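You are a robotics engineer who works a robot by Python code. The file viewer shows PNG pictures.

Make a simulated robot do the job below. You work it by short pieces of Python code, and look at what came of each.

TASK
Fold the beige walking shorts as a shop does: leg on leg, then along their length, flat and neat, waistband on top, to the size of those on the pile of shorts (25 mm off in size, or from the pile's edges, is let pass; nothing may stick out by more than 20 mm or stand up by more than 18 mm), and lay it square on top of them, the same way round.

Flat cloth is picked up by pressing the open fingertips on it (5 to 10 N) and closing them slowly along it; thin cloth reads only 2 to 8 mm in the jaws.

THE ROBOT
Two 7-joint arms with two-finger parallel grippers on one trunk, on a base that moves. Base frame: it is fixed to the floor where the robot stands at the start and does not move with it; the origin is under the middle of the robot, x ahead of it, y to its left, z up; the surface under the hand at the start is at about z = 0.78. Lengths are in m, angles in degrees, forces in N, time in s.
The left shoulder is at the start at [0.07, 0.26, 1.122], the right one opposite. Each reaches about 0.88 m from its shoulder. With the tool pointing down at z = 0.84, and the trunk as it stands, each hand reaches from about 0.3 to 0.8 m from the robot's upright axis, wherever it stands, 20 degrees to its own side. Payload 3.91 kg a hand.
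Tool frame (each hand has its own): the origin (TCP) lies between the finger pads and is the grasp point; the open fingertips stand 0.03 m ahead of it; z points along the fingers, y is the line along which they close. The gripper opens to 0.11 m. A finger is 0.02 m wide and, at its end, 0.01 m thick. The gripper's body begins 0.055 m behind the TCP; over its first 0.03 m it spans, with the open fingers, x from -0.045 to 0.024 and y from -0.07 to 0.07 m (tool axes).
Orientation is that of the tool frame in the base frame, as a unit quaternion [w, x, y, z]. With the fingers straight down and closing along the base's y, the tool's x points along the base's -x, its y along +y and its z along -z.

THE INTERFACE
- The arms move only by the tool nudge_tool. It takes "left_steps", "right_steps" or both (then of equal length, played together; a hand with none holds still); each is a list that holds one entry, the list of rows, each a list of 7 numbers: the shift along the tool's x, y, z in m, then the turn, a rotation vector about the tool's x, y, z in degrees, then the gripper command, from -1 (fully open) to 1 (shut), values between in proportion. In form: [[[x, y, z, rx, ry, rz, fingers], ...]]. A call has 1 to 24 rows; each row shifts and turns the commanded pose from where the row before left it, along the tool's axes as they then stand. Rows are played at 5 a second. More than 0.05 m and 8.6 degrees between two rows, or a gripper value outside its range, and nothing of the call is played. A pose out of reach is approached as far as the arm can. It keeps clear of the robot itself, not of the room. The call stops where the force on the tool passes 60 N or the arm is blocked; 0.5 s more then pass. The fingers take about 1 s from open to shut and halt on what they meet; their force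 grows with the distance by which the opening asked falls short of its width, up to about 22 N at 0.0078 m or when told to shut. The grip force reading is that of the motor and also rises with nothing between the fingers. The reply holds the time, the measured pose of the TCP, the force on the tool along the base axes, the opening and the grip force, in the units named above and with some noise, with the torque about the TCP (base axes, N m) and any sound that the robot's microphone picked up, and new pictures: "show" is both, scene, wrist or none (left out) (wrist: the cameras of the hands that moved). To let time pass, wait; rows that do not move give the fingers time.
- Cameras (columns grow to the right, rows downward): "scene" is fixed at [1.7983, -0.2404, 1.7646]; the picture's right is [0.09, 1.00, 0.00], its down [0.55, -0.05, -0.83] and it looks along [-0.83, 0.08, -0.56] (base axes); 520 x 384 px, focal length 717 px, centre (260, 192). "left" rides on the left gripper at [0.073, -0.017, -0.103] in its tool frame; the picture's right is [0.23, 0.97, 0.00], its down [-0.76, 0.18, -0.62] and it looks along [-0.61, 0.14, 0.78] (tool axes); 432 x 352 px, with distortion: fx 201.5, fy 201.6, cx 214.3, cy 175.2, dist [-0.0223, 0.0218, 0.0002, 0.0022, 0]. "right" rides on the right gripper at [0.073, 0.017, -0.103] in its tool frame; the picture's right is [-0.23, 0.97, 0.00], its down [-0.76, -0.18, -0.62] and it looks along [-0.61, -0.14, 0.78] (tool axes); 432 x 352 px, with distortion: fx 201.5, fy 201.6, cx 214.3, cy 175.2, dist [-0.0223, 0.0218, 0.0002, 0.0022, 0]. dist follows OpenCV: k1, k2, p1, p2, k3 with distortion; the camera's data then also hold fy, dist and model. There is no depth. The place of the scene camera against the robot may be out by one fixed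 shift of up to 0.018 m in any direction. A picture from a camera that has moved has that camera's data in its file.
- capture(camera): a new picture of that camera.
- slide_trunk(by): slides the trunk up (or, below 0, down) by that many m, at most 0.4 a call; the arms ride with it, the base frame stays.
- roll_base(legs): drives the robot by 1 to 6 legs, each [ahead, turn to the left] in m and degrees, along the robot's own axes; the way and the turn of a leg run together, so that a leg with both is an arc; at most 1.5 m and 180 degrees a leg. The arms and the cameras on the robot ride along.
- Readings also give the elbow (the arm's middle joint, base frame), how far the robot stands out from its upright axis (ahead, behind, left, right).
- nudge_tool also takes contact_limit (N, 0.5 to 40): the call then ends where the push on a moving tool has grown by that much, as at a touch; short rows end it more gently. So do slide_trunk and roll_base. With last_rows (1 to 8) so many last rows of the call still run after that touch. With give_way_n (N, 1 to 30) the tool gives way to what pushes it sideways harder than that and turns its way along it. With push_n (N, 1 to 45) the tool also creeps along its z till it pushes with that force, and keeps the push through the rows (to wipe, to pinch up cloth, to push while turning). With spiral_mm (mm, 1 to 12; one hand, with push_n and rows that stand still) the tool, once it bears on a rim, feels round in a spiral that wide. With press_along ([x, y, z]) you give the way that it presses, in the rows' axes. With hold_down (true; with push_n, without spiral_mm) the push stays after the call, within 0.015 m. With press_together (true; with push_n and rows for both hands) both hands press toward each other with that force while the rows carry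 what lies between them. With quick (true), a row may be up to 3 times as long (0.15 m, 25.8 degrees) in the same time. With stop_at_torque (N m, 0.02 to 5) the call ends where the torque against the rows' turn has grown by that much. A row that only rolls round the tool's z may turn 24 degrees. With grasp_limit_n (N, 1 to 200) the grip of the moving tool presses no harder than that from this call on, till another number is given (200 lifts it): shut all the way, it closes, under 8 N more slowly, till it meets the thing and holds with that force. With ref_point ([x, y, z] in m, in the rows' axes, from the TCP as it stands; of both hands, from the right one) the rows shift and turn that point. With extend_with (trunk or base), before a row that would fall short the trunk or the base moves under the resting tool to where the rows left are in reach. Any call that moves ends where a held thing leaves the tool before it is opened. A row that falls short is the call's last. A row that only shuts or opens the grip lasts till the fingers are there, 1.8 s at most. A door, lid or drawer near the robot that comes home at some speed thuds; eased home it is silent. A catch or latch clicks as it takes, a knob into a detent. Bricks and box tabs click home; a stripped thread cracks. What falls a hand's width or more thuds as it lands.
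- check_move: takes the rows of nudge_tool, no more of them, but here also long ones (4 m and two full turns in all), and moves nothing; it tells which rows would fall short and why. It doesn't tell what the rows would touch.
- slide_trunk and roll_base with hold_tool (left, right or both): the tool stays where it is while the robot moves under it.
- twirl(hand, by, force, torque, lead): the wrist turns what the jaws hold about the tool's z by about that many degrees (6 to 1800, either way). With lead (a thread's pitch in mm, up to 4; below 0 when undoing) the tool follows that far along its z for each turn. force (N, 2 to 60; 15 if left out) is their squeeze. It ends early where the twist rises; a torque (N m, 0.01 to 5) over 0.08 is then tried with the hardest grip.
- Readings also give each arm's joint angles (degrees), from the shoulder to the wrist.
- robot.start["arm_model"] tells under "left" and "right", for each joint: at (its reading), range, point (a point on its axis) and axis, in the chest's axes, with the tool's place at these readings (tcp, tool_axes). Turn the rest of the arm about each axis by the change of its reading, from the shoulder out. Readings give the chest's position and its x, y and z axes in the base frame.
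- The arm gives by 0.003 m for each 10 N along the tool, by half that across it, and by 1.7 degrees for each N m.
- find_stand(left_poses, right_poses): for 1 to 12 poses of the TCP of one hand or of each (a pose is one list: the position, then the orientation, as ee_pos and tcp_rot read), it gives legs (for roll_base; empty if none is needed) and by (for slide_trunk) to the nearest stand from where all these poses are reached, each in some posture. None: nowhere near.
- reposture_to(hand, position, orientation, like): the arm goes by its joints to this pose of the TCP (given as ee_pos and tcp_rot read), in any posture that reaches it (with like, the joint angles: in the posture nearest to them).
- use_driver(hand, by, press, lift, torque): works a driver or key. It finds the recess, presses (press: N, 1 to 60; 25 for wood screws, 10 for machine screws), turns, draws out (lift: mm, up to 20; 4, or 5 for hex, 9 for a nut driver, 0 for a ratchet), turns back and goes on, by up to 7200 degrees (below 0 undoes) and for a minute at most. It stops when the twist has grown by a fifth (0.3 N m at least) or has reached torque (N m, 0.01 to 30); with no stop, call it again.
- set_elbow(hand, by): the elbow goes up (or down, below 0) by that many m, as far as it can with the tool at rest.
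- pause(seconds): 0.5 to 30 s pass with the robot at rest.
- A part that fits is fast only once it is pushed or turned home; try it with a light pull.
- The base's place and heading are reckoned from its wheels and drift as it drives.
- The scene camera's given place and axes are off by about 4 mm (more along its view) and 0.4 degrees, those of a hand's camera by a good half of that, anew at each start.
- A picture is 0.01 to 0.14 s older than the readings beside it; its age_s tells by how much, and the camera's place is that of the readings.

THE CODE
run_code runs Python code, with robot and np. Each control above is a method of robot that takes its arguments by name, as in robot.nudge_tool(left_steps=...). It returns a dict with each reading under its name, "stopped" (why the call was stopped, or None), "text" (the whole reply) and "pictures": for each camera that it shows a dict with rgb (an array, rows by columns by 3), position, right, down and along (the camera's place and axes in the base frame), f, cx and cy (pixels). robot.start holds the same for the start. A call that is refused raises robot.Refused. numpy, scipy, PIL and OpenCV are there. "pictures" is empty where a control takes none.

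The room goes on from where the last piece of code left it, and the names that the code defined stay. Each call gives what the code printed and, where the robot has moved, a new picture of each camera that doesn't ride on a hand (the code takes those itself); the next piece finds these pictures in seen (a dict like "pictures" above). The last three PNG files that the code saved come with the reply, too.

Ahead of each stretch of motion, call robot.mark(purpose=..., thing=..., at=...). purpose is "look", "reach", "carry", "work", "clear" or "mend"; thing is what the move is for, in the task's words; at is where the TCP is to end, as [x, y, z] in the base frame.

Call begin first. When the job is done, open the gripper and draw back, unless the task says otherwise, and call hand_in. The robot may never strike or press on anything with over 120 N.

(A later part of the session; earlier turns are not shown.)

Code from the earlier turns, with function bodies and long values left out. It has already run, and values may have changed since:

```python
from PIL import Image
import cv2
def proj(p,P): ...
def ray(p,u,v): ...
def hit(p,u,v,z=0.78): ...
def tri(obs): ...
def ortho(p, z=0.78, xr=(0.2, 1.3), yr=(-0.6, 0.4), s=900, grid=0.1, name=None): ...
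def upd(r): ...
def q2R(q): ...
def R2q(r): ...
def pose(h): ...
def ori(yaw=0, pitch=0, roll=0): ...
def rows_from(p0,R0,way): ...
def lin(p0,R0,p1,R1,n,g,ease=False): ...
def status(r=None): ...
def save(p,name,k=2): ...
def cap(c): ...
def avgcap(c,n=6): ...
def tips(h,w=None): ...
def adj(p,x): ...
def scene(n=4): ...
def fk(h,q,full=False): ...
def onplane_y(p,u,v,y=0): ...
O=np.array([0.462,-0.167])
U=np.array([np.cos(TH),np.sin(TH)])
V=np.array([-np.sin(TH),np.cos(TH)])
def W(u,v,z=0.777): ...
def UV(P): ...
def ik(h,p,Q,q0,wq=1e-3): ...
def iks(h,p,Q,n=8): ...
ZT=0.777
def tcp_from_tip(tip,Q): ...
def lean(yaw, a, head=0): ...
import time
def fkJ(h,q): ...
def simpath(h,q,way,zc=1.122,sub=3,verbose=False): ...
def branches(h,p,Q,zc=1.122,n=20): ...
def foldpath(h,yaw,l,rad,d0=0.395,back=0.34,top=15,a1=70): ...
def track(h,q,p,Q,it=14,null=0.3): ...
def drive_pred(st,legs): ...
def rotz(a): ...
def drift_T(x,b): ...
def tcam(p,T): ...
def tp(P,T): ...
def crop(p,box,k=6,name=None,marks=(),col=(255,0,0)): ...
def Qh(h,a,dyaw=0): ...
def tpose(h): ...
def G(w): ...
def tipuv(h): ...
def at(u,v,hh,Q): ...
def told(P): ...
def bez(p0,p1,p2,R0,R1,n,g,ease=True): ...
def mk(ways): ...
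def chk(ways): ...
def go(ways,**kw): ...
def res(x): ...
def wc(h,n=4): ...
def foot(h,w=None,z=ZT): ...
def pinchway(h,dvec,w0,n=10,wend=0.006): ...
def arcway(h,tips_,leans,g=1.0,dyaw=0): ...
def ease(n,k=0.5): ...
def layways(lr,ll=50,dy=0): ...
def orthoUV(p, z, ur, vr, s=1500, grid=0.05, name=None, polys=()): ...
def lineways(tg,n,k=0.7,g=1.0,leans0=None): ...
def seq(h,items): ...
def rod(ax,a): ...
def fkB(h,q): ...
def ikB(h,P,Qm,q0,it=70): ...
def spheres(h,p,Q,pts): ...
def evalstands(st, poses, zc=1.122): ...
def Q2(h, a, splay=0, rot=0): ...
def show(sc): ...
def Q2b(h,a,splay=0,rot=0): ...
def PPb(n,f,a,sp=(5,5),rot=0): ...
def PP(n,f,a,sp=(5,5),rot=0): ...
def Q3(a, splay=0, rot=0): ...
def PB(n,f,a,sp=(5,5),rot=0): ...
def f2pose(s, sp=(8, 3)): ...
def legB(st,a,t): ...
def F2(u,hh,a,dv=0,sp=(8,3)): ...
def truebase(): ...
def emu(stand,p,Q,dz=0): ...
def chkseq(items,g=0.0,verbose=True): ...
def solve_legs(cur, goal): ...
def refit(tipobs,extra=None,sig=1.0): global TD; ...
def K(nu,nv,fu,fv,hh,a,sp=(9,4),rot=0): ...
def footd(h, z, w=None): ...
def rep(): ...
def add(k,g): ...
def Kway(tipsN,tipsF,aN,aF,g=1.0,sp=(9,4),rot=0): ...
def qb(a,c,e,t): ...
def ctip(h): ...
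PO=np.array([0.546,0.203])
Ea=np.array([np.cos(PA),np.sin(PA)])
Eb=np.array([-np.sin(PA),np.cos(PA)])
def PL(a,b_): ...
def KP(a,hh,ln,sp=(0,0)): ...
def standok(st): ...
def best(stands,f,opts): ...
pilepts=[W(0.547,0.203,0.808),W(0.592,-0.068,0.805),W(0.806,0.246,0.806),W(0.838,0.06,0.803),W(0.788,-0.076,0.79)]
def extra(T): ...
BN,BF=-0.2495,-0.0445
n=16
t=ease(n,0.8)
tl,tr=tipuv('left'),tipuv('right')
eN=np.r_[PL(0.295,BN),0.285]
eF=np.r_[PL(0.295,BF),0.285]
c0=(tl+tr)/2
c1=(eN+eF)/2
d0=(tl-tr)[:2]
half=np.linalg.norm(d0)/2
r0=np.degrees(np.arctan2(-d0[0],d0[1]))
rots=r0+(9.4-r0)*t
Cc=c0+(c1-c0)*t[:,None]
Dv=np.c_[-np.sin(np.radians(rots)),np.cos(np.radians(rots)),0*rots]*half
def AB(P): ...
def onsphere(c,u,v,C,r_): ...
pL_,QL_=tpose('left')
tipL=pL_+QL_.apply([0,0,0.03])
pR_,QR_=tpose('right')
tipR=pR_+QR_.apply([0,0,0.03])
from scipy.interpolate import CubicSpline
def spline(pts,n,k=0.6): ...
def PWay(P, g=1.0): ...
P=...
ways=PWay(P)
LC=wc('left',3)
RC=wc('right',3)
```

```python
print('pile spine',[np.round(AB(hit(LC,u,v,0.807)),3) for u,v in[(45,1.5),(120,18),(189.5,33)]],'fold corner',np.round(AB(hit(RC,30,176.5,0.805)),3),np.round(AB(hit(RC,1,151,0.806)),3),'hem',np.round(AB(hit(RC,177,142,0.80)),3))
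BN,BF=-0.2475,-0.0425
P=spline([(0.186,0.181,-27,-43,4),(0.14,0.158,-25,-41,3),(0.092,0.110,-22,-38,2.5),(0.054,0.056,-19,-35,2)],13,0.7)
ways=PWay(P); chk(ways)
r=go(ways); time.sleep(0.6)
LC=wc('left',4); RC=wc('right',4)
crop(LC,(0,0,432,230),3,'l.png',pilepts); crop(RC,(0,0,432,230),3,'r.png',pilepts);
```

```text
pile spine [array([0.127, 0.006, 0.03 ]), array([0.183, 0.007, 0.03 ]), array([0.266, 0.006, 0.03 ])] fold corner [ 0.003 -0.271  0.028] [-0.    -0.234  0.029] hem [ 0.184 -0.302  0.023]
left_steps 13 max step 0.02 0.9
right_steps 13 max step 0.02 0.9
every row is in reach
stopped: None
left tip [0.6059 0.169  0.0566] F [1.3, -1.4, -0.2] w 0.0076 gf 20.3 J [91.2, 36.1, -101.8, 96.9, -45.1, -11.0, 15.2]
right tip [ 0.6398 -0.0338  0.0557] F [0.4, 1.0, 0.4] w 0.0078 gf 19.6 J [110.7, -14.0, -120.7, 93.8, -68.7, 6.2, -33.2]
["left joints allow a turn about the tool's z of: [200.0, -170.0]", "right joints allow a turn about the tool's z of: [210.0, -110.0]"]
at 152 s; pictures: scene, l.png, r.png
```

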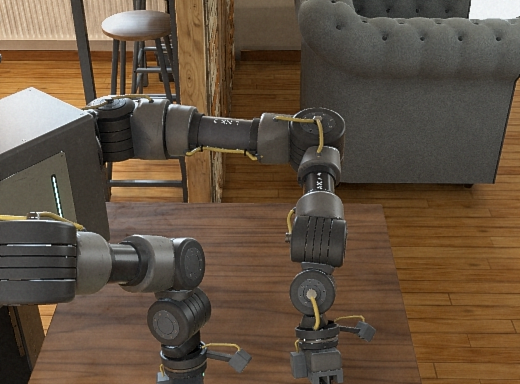

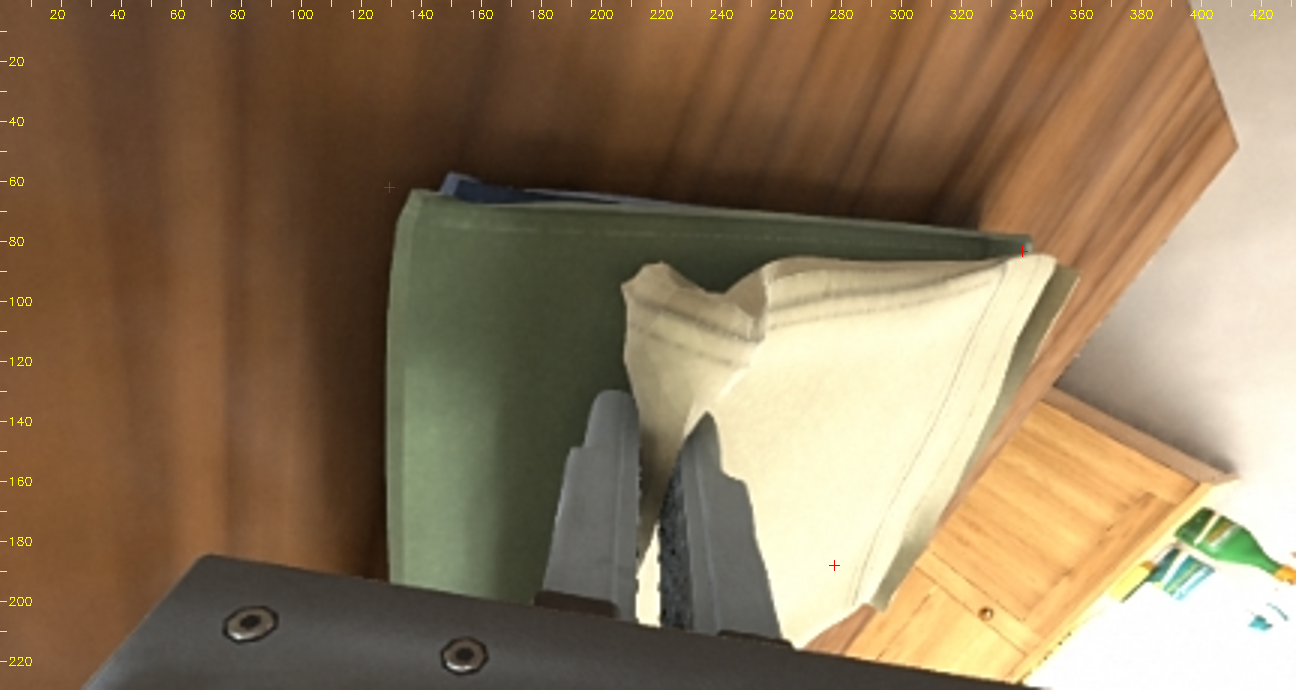

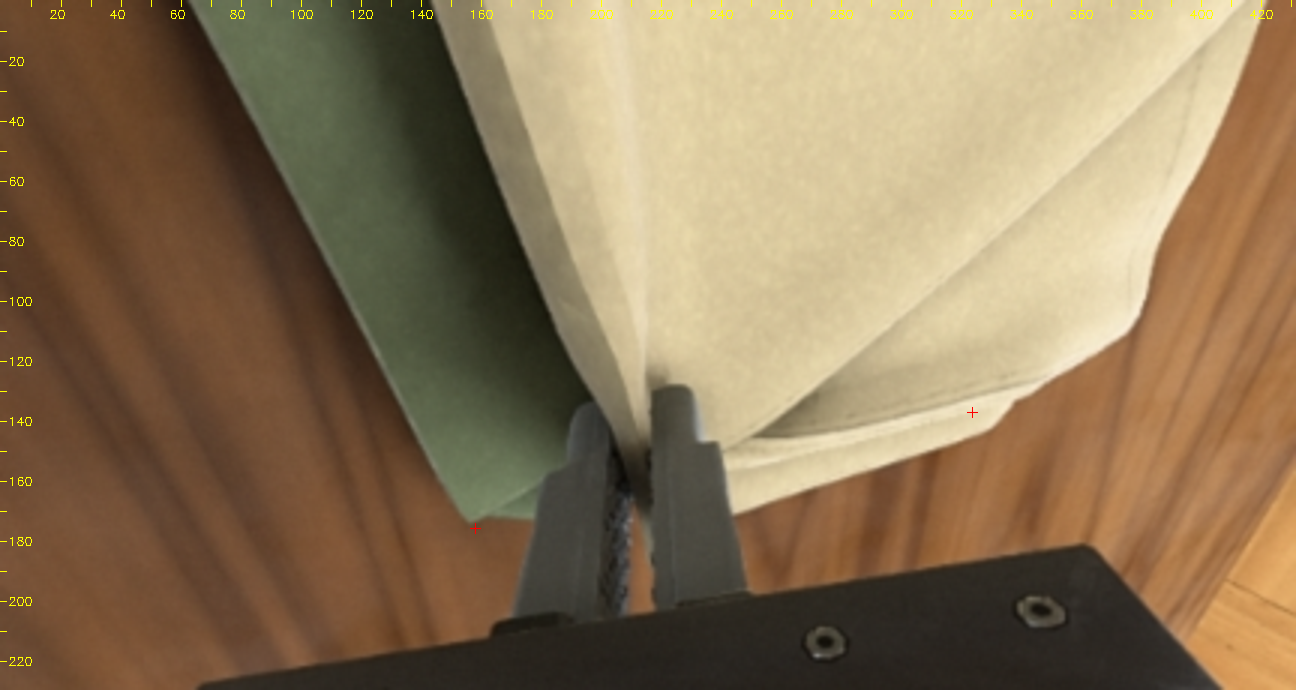

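```python
def orthoAB(p,hh,ar=(-0.05,0.33),br=(-0.36,0.05),s=1700,polys=()):
    Wd=int((ar[1]-ar[0])*s);H=int((br[1]-br[0])*s)
    aa=ar[0]+(np.arange(Wd)+.5)/s; bb=br[1]-(np.arange(H)+.5)/s
    uvv=PO+aa[None,:,None]*Ea+bb[:,None,None]*Eb
    XY=O+uvv[...,:1]*U+uvv[...,1:]*V
    P=np.concatenate([XY,np.full((H,Wd,1),ZT+hh)],-1)
    uv=np.clip(np.nan_to_num(proj(p,P),nan=-100),-100,2000).astype(np.float32)
    im=cv2.remap(p['rgb'],uv[...,0],uv[...,1],cv2.INTER_CUBIC); ov=im.copy()
    for x in np.arange(np.ceil(ar[0]/0.05)*0.05,ar[1],0.05):
        c=int((x-ar[0])*s); cv2.line(ov,(c,0),(c,H),(0,255,255),1)
        for I in(im,ov): cv2.putText(I,f'{x:.2f}',(c+2,12),0,0.4,(255,255,255),1)
    for y in np.arange(np.ceil(br[0]/0.05)*0.05,br[1],0.05):
        c=int((br[1]-y)*s); cv2.line(ov,(0,c),(Wd,c),(0,255,255),1)
        for I in(im,ov): cv2.putText(I,f'{y:.2f}',(2,c-2),0,0.4,(255,255,255),1)
    im=cv2.addWeighted(im,0.75,ov,0.25,0)
    for pl in polys: cv2.polylines(im,[np.array([[(a-ar[0])*s,(br[1]-b_)*s] for a,b_ in pl]).round().astype(np.int32)],True,(255,0,0),1)
    return im
PILE=[(0.003,0.005),(0.268,0.006),(0.268,-0.187),(0.231,-0.189),(0.2,-0.207),(0.2,-0.283),(0.186,-0.283),(0.186,-0.302),(0.03,-0.288),(0.003,-0.271)]
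Image.fromarray(np.hstack([orthoAB(LC,0.042,polys=[PILE]),orthoAB(RC,0.036,polys=[PILE])])).save('a.png')
crop(RC,(230,0,432,190),6,'r.png'); crop(LC,(190,60,380,225),6,'l.png')
for hh in(0.035,0.045,0.055): print(hh,[np.round(AB(hit(LC,u,v,ZT+hh))[:2],3) for u,v in[(351,86),(359,90),(294,203),(335,86)]],[np.round(AB(hit(RC,u,v,ZT+hh))[:2],3) for u,v in[(330,143),(378,108),(421,2)]])
```

```text
0.035 [array([ 0.283, -0.001]), array([ 0.318, -0.005]), array([ 0.368, -0.265]), array([ 0.239, -0.002])] [array([ 0.181, -0.309]), array([ 0.238, -0.289]), array([ 0.251, -0.207])]
0.045 [array([0.257, 0.002]), array([ 0.288, -0.002]), array([ 0.334, -0.24 ]), array([0.216, 0.   ])] [array([ 0.171, -0.301]), array([ 0.224, -0.282]), array([ 0.237, -0.205])]
0.055 [array([0.23 , 0.004]), array([0.258, 0.001]), array([ 0.3  , -0.216]), array([0.193, 0.003])] [array([ 0.161, -0.292]), array([ 0.211, -0.275]), array([ 0.222, -0.203])]
at 152 s; pictures: a.png, r.png, l.png
```

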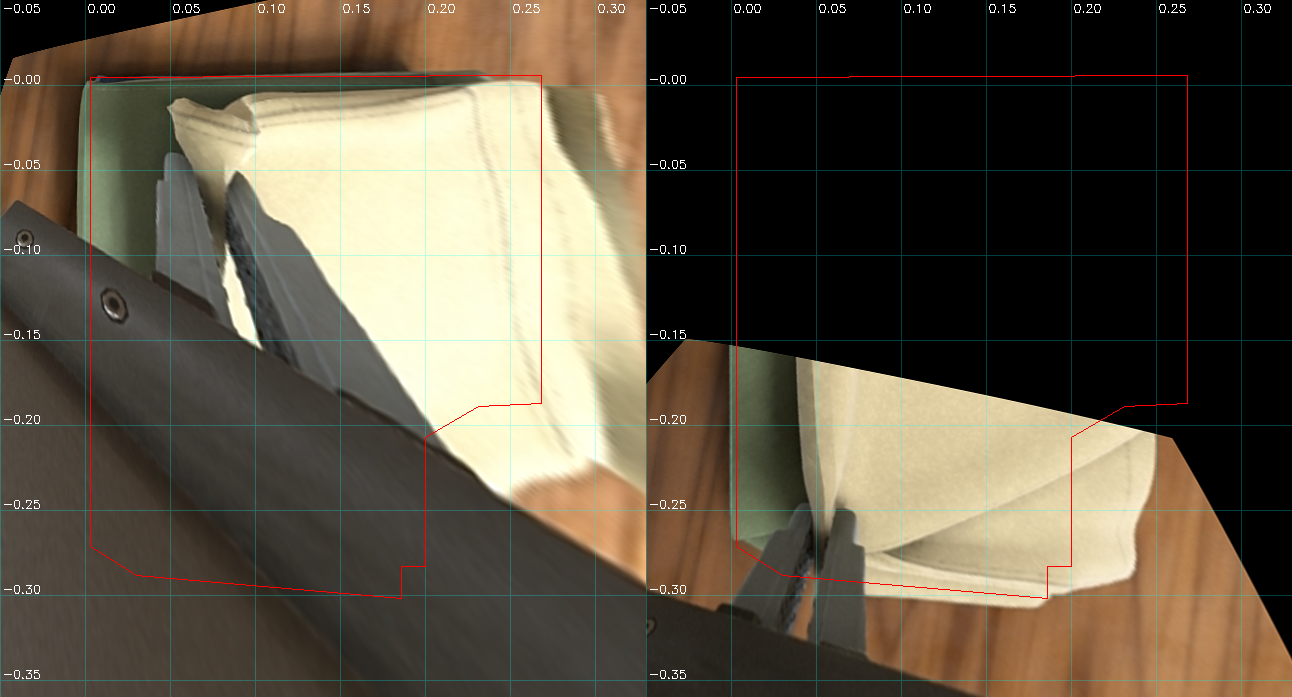

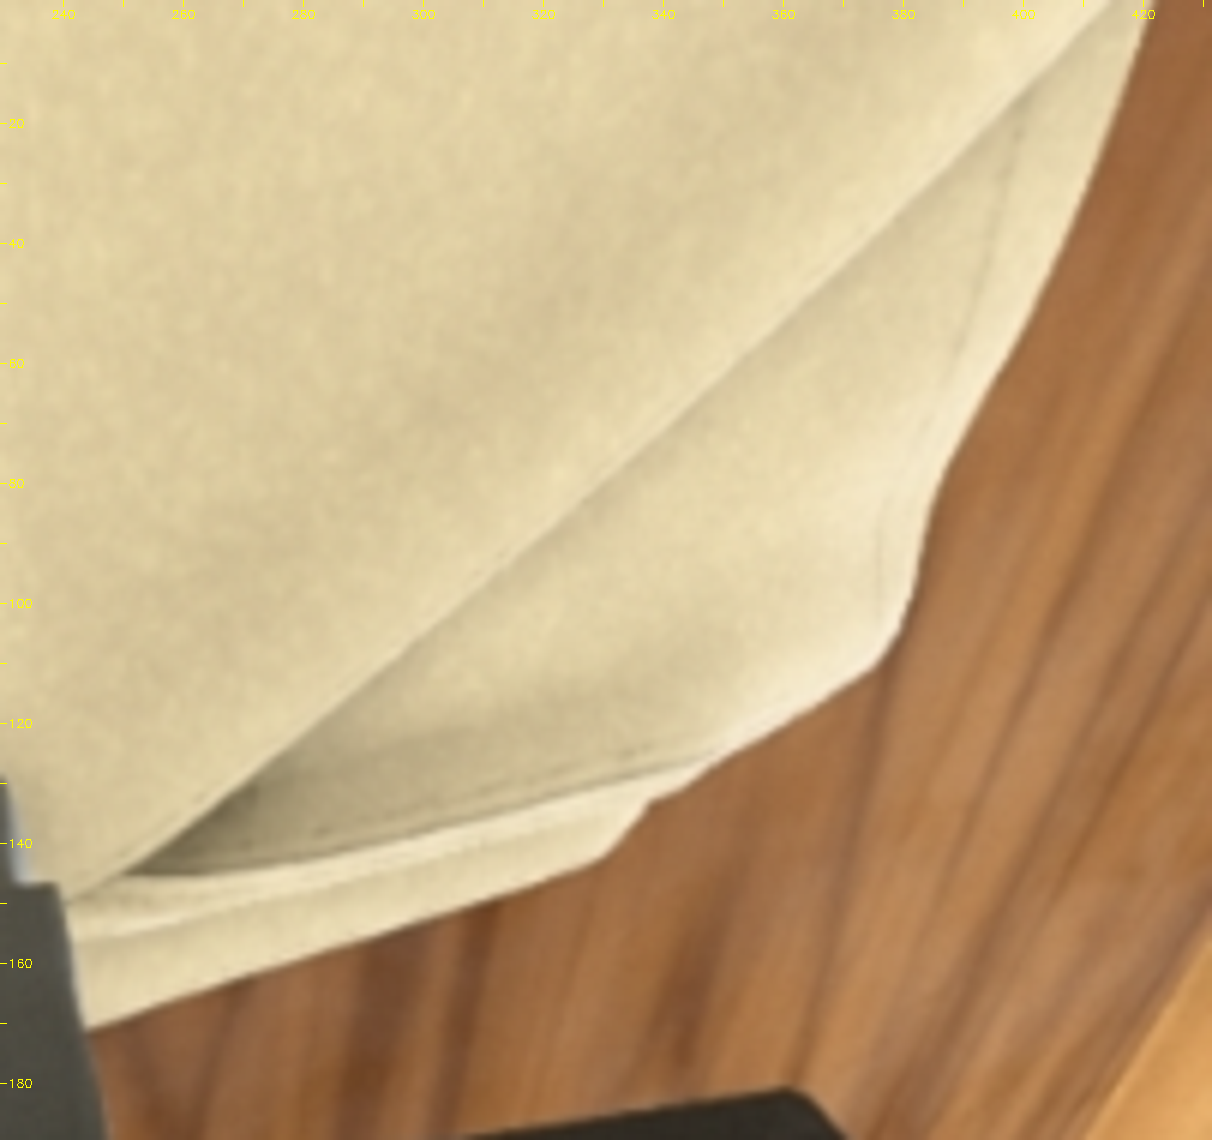

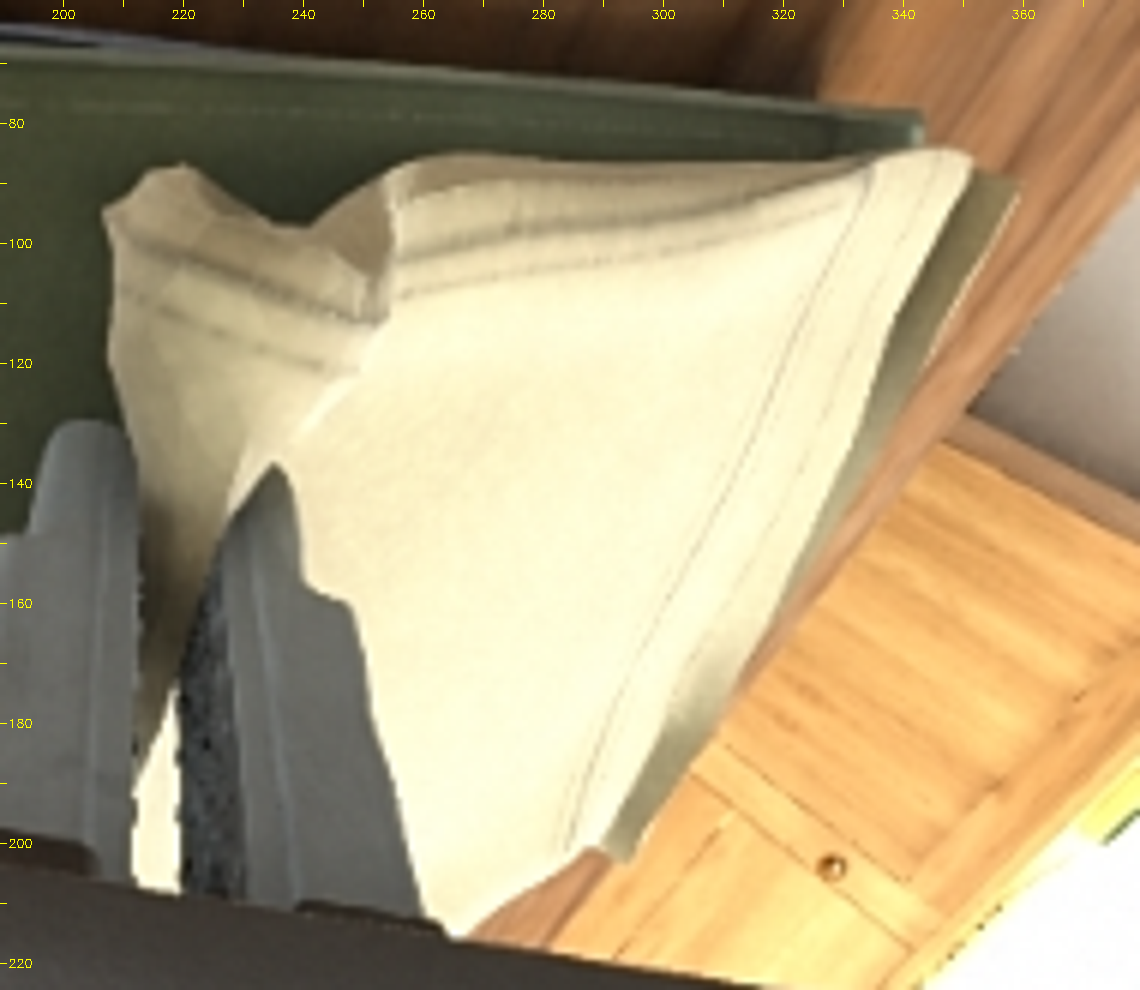

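```python
LC=wc('left',10); RC=wc('right',10)
for hh in(0.04,0.05,0.055,0.06,0.065,0.07):
    print(hh,'L',[np.round(AB(hit(LC,u,v,ZT+hh))[:2],3).tolist() for u,v in[(264.5,215.5),(275,208),(286,201)]],'R',[np.round(AB(hit(RC,u,v,ZT+hh))[:2],3).tolist() for u,v in[(330,80),(380,33),(416,0.5)]])
print('cams',AB(LC['position']),AB(RC['position']))
def enh(p,box,k,name,lo=120,hi=255):
    im=crop(p,box,k).astype(float); im=np.clip((im-lo)/(hi-lo),0,1)**1.6*255; Image.fromarray(im.astype(np.uint8)).save(name)
enh(RC,(230,0,432,190),6,'r.png',110,245); enh(LC,(190,60,380,225),6,'l.png',150,255)
```

```text
0.04 L [[0.243, -0.242], [0.268, -0.232], [0.299, -0.225]] R [[0.168, -0.24], [0.212, -0.217], [0.238, -0.204]]
0.05 L [[0.218, -0.218], [0.242, -0.209], [0.27, -0.203]] R [[0.159, -0.236], [0.199, -0.214], [0.224, -0.202]]
0.055 L [[0.206, -0.206], [0.229, -0.198], [0.256, -0.191]] R [[0.154, -0.234], [0.193, -0.213], [0.217, -0.201]]
0.06 L [[0.194, -0.195], [0.215, -0.186], [0.241, -0.18]] R [[0.149, -0.232], [0.187, -0.212], [0.21, -0.201]]
0.065 L [[0.182, -0.183], [0.202, -0.175], [0.226, -0.169]] R [[0.144, -0.23], [0.18, -0.211], [0.203, -0.2]]
0.07 L [[0.17, -0.171], [0.189, -0.164], [0.212, -0.158]] R [[0.139, -0.228], [0.174, -0.21], [0.196, -0.199]]
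cams [-0.03674013  0.02900802  0.1548    ] [ 0.02531288 -0.18051315  0.1891    ]
at 153 s; pictures: r.png, l.png
```

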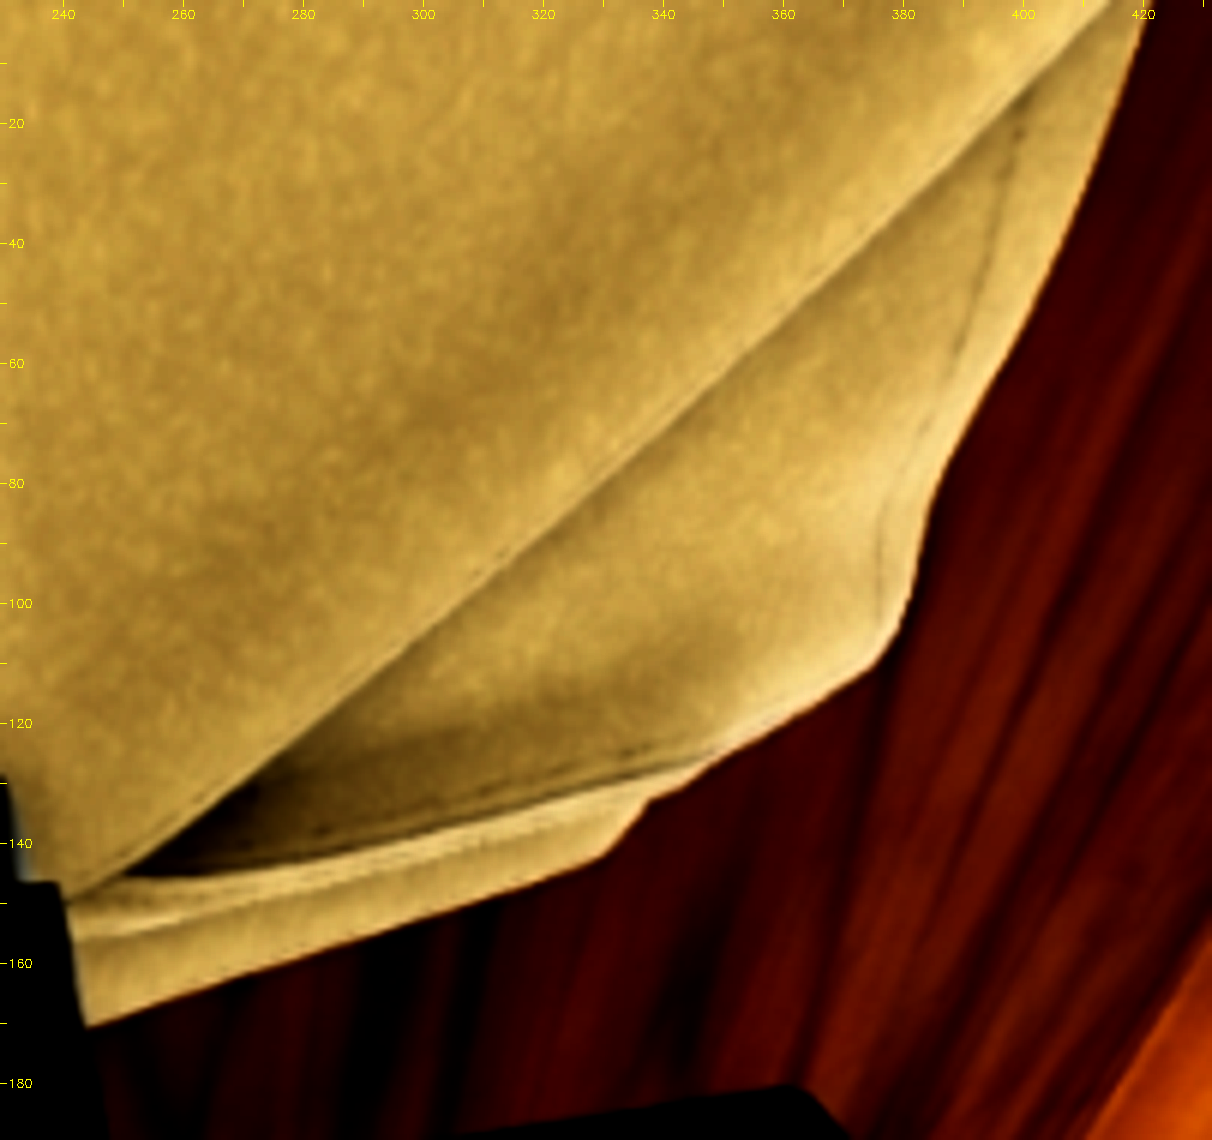

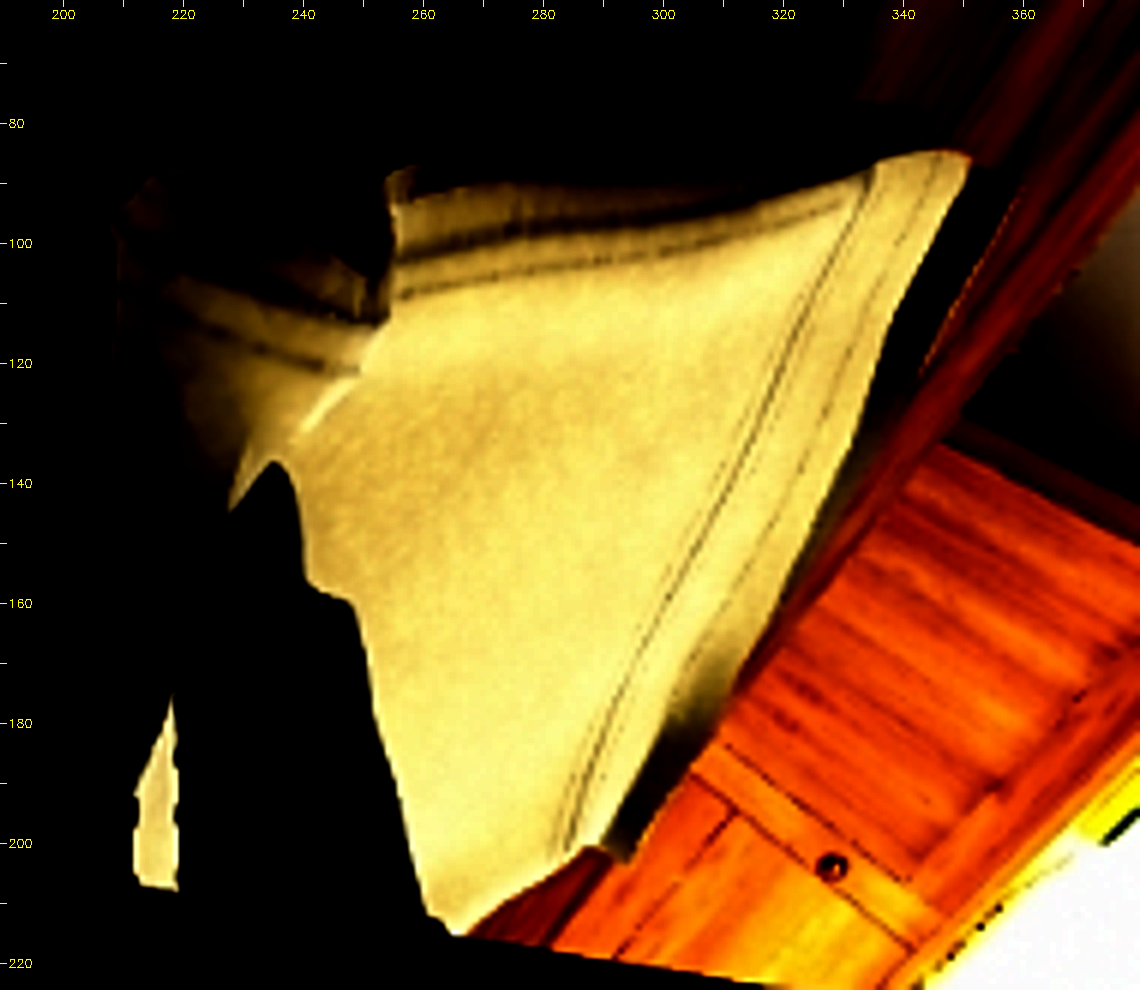

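```python
P=spline([(0.054,0.056,-19,-35,2),(0.095,0.108,-22,-38,2.5),(0.15,0.168,-25,-42,3)],9,0.7)
ways=PWay(P); chk(ways)
robot.mark(purpose='mend',thing='free the tucked hem of the folded beige shorts',at=told(ways['right'][-1][0]))
r=go(ways); time.sleep(0.6)
LC=wc('left',6); RC=wc('right',6)
crop(LC,(60,0,330,230),4,'l.png'); crop(RC,(60,0,330,230),4,'r.png');
```

```text
left_steps 9 max step 0.022 1.1
right_steps 9 max step 0.022 1.0
every row is in reach
stopped: None
left tip [0.7018 0.1861 0.1671] F [0.3, -1.7, -1.0] w 0.0076 gf 20.1 J [97.9, 25.9, -95.8, 82.0, -48.2, -3.4, 15.2]
right tip [ 0.7344 -0.0162  0.1686] F [-0.2, 1.4, -0.2] w 0.0078 gf 19.9 J [121.9, -6.1, -121.0, 90.7, -72.0, 11.8, -47.4]
["left joints allow a turn about the tool's z of: [210.0, -180.0]", "right joints allow a turn about the tool's z of: [220.0, -130.0]"]
at 157 s; pictures: scene, l.png, r.png
```

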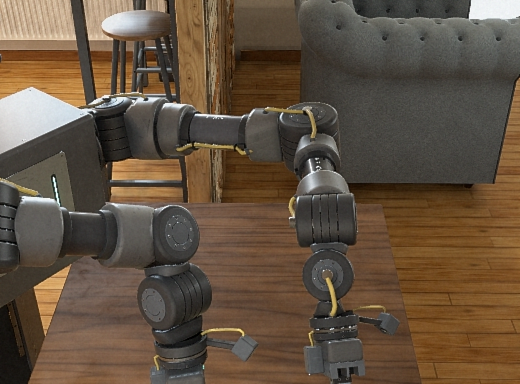

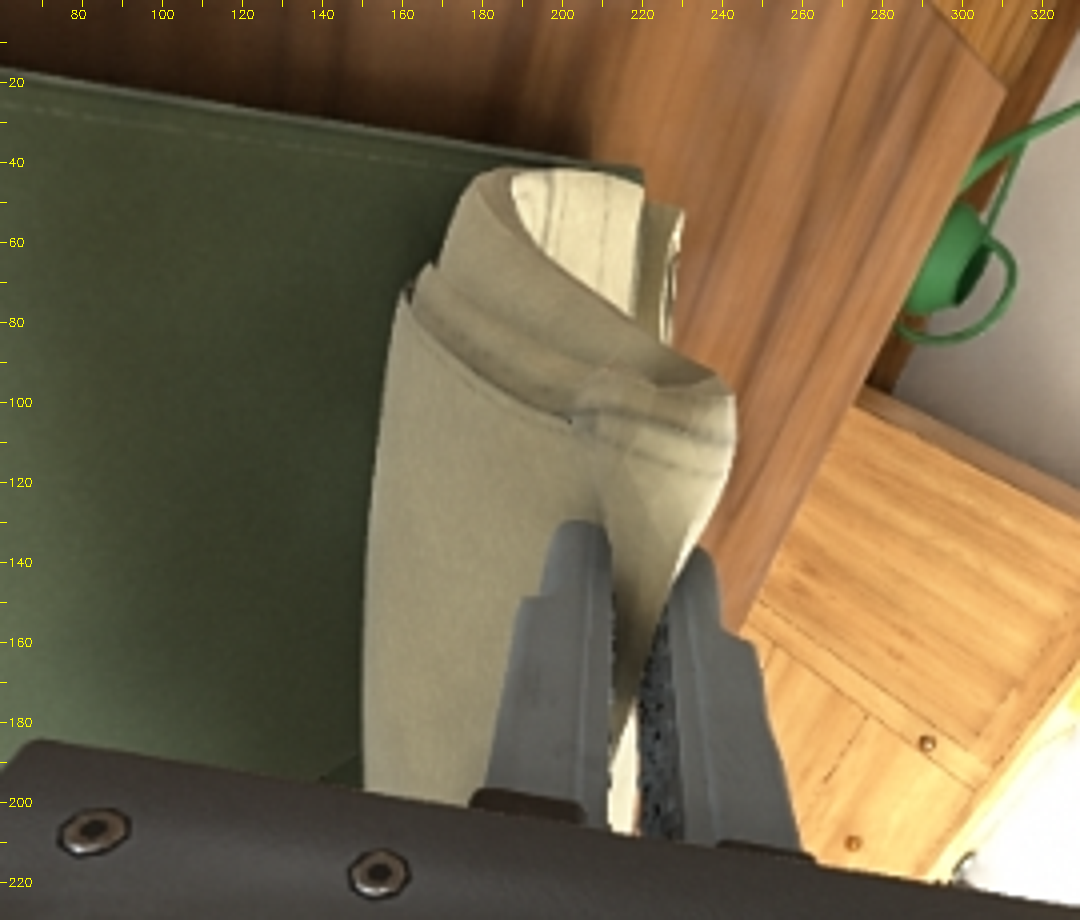

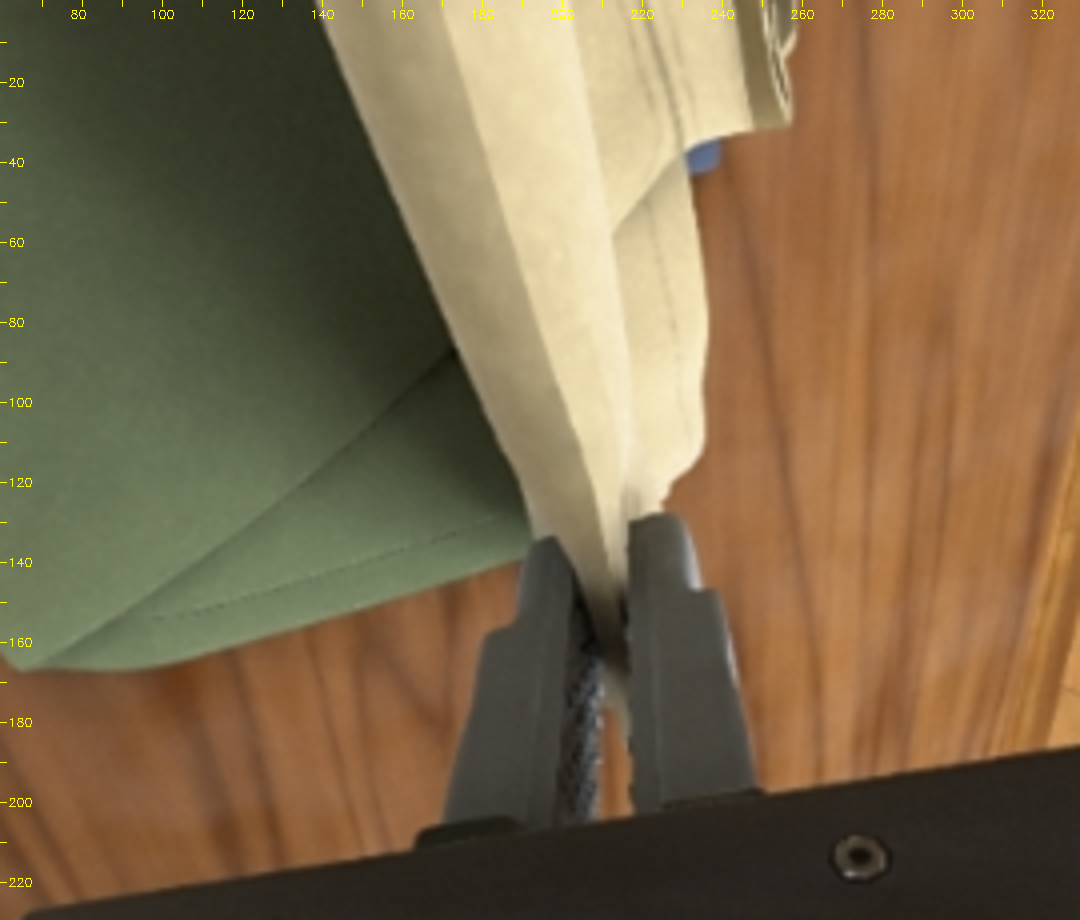

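```python
rep()
```

```text
left [0.7018 0.1861 0.1671] F [ 0.3 -1.7 -1. ] tq about v 0.05 about u 0.04 w 0.0076 gf 20.1 [97.9, 25.9, -95.8, 82.0, -48.2, -3.4, 15.2]
right [ 0.7344 -0.0162  0.1686] F [-0.2  1.4 -0.2] tq about v 0.02 about u -0.0 w 0.0078 gf 19.9 [121.9, -6.1, -121.0, 90.7, -72.0, 11.8, -47.4]
at 157 s; pictures: none, as the robot has not moved
```

```python
pL=wc('left',6); pR=wc('right',6)
def PP(a,b,h):
    uv=PL(a,b); return W(uv[0],uv[1],ZT+h)
mk_=[PP(a,b,0.028) for a,b in PILE]
crop(pL,(0,0,432,352),3,'l.png',mk_); crop(pR,(0,0,432,352),3,'r.png',mk_)
ps=scene(); Image.fromarray(ps['rgb']).resize((1040,768),Image.BICUBIC).save('s.png')
print(AB(pL['position']),AB(pR['position']))
for p in (pL,pR):
    print([np.round(AB(np.array(p['position'])+np.array(p[k]))-AB(p['position']),2) for k in('right','down','along')])
```

```text
[0.04969808 0.03078704 0.2545    ] [ 0.10731589 -0.18206114  0.2991    ]
[array([0.73, 0.23, 0.65]), array([-0.28, -0.76,  0.58]), array([ 0.63, -0.61, -0.49])]
[array([ 0.89, -0.22,  0.4 ]), array([-0.4 , -0.79,  0.46]), array([ 0.21, -0.57, -0.8 ])]
at 162 s; pictures: l.png, r.png, s.png
```

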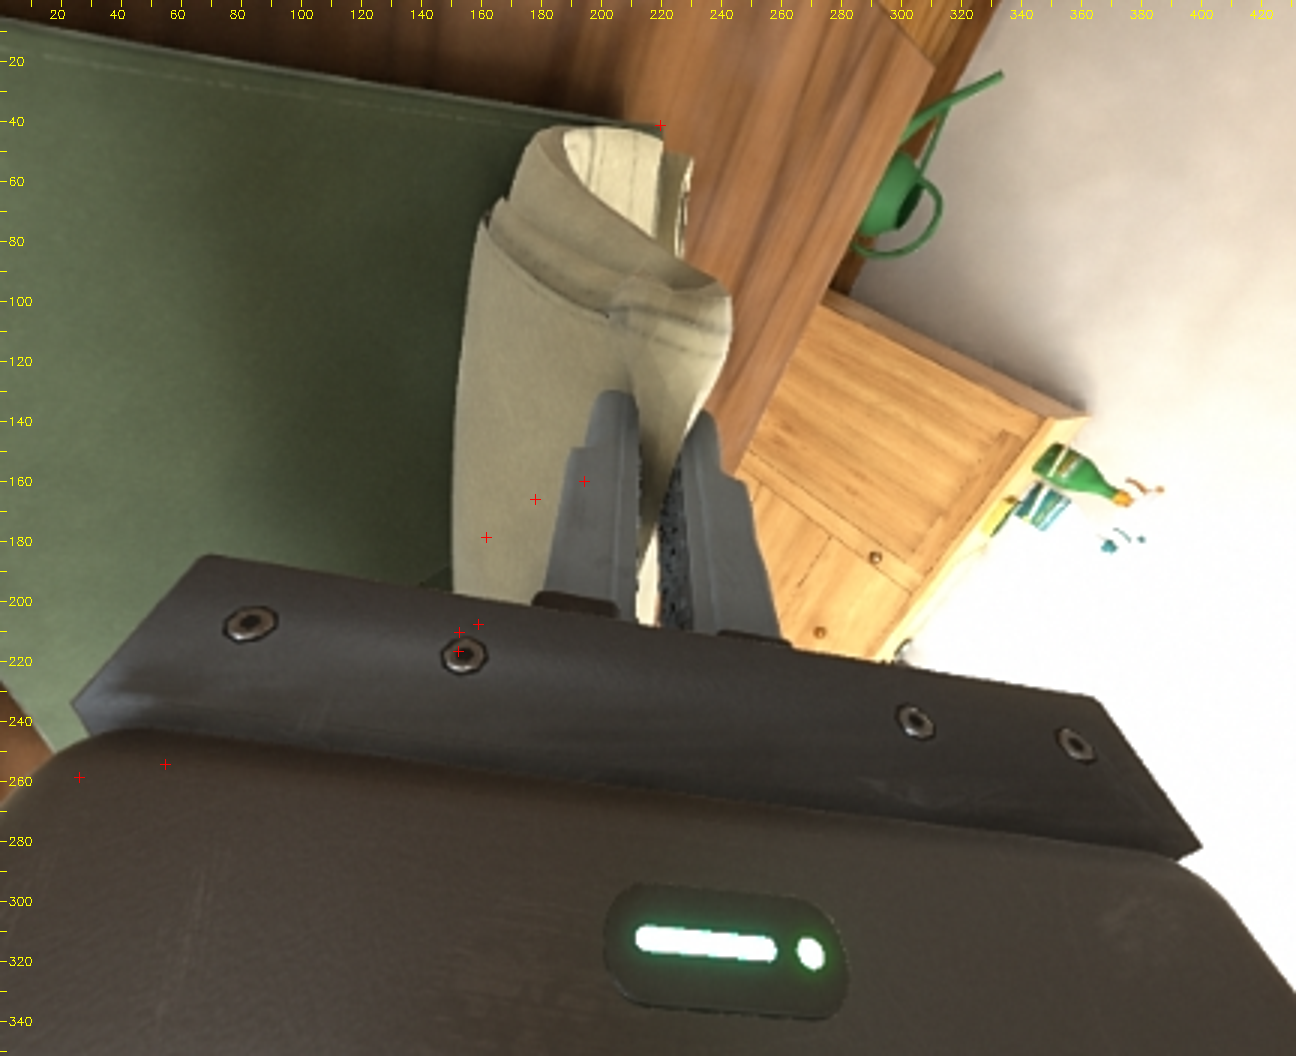

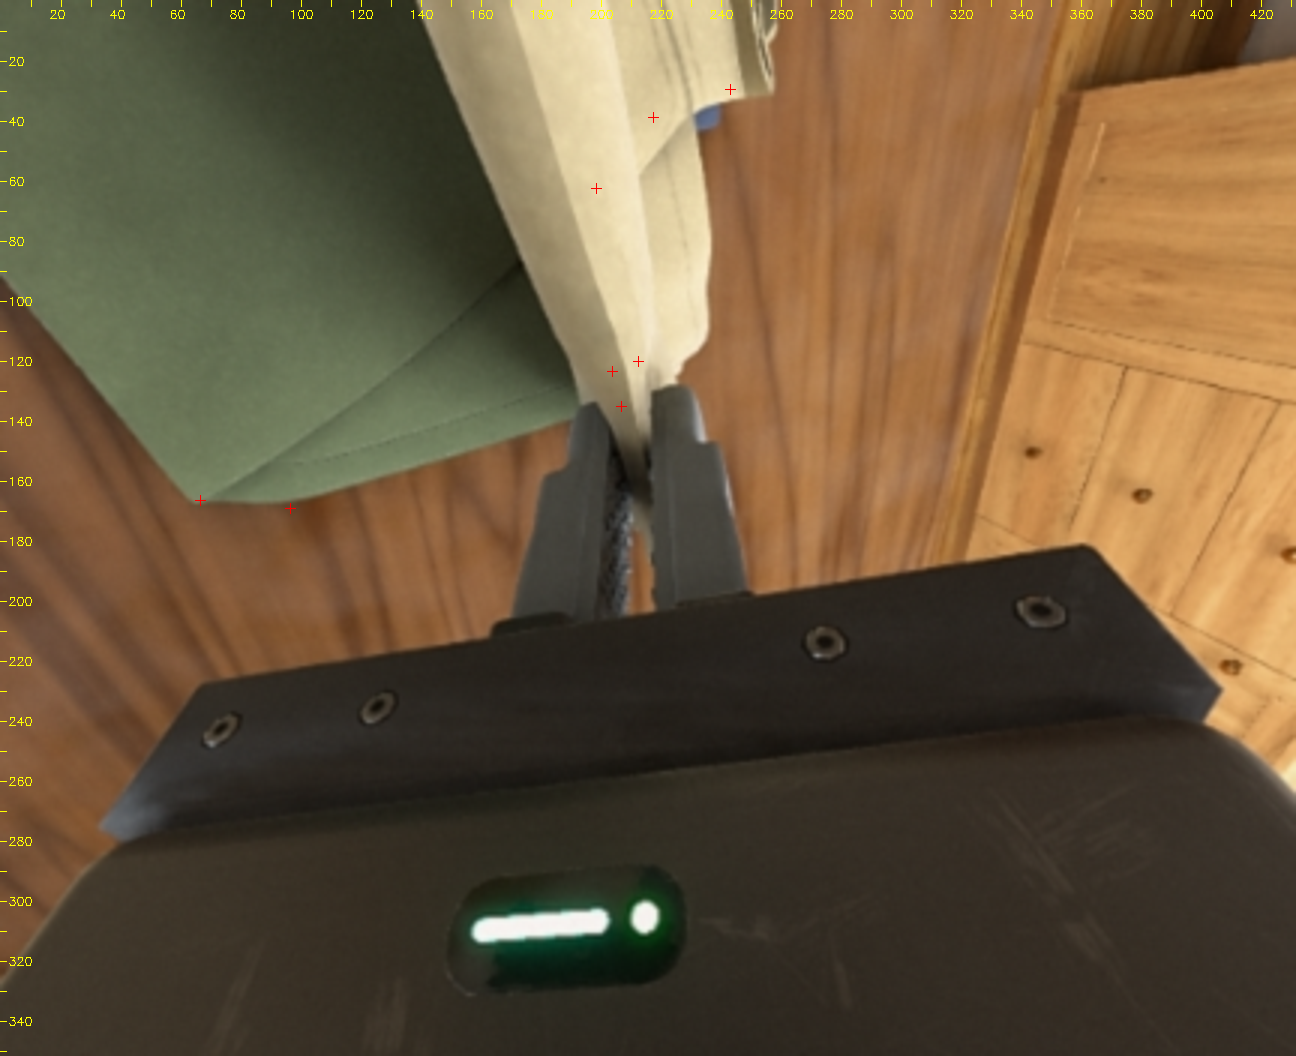

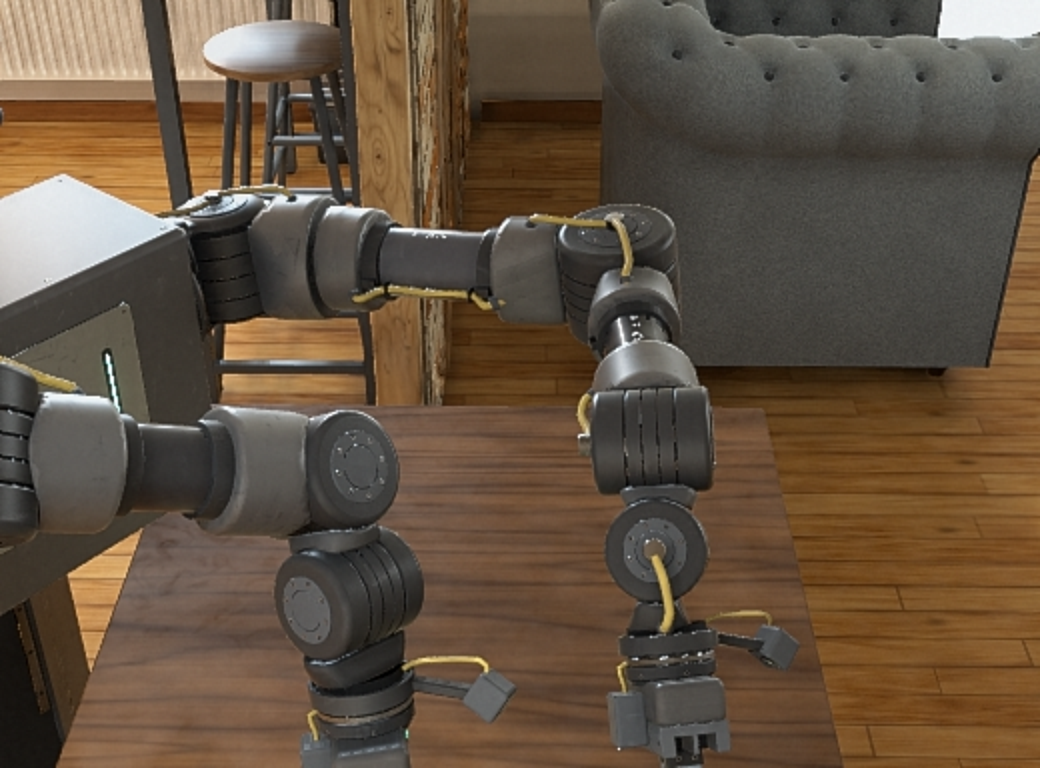

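```python
pR=wc('right',12)
enh(pR,(170,0,270,170),7,'r.png',100,255)
pL=wc('left',12)
enh(pL,(140,30,260,210),6,'l.png',40,230)
for px in [(231,40),(235,70),(236,90),(235,108),(231,116),(226,120),(224,126),(257,30),(247,30)]:
    print(px,[np.round(AB(hit(pR,px[0],px[1],ZT+h)),3) for h in(0.01,0.035)])
for px in [(220,45),(230,52),(188,44),(170,64),(160,73),(202,105),(240,97)]:
    print(px,[np.round(AB(hit(pL,px[0],px[1],ZT+h)),3) for h in(0.035,0.06)])
```

```text
(231, 40) [array([ 0.259, -0.195,  0.01 ]), array([ 0.245, -0.194,  0.035])]
(235, 70) [array([ 0.258, -0.232,  0.01 ]), array([ 0.245, -0.228,  0.035])]
(236, 90) [array([ 0.254, -0.259,  0.01 ]), array([ 0.242, -0.253,  0.035])]
(235, 108) [array([ 0.248, -0.285,  0.01 ]), array([ 0.236, -0.276,  0.035])]
(231, 116) [array([ 0.238, -0.295,  0.01 ]), array([ 0.227, -0.285,  0.035])]
(226, 120) [array([ 0.229, -0.298,  0.01 ]), array([ 0.218, -0.288,  0.035])]
(224, 126) [array([ 0.223, -0.306,  0.01 ]), array([ 0.213, -0.296,  0.035])]
(257, 30) [array([ 0.3  , -0.193,  0.01 ]), array([ 0.284, -0.192,  0.035])]
(247, 30) [array([ 0.285, -0.189,  0.01 ]), array([ 0.269, -0.189,  0.035])]
(220, 45) [array([0.263, 0.003, 0.035]), array([0.239, 0.006, 0.06 ])]
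(230, 52) [array([ 0.285, -0.003,  0.035]), array([0.258, 0.001, 0.06 ])]
(188, 44) [array([ 0.213, -0.001,  0.035]), array([0.195, 0.002, 0.06 ])]
(170, 64) [array([ 0.192, -0.023,  0.035]), array([ 0.176, -0.017,  0.06 ])]
(160, 73) [array([ 0.18 , -0.033,  0.035]), array([ 0.165, -0.026,  0.06 ])]
(202, 105) [array([ 0.253, -0.076,  0.035]), array([ 0.23 , -0.064,  0.06 ])]
(240, 97) [array([ 0.336, -0.067,  0.035]), array([ 0.304, -0.056,  0.06 ])]
at 167 s; pictures: r.png, l.png
```

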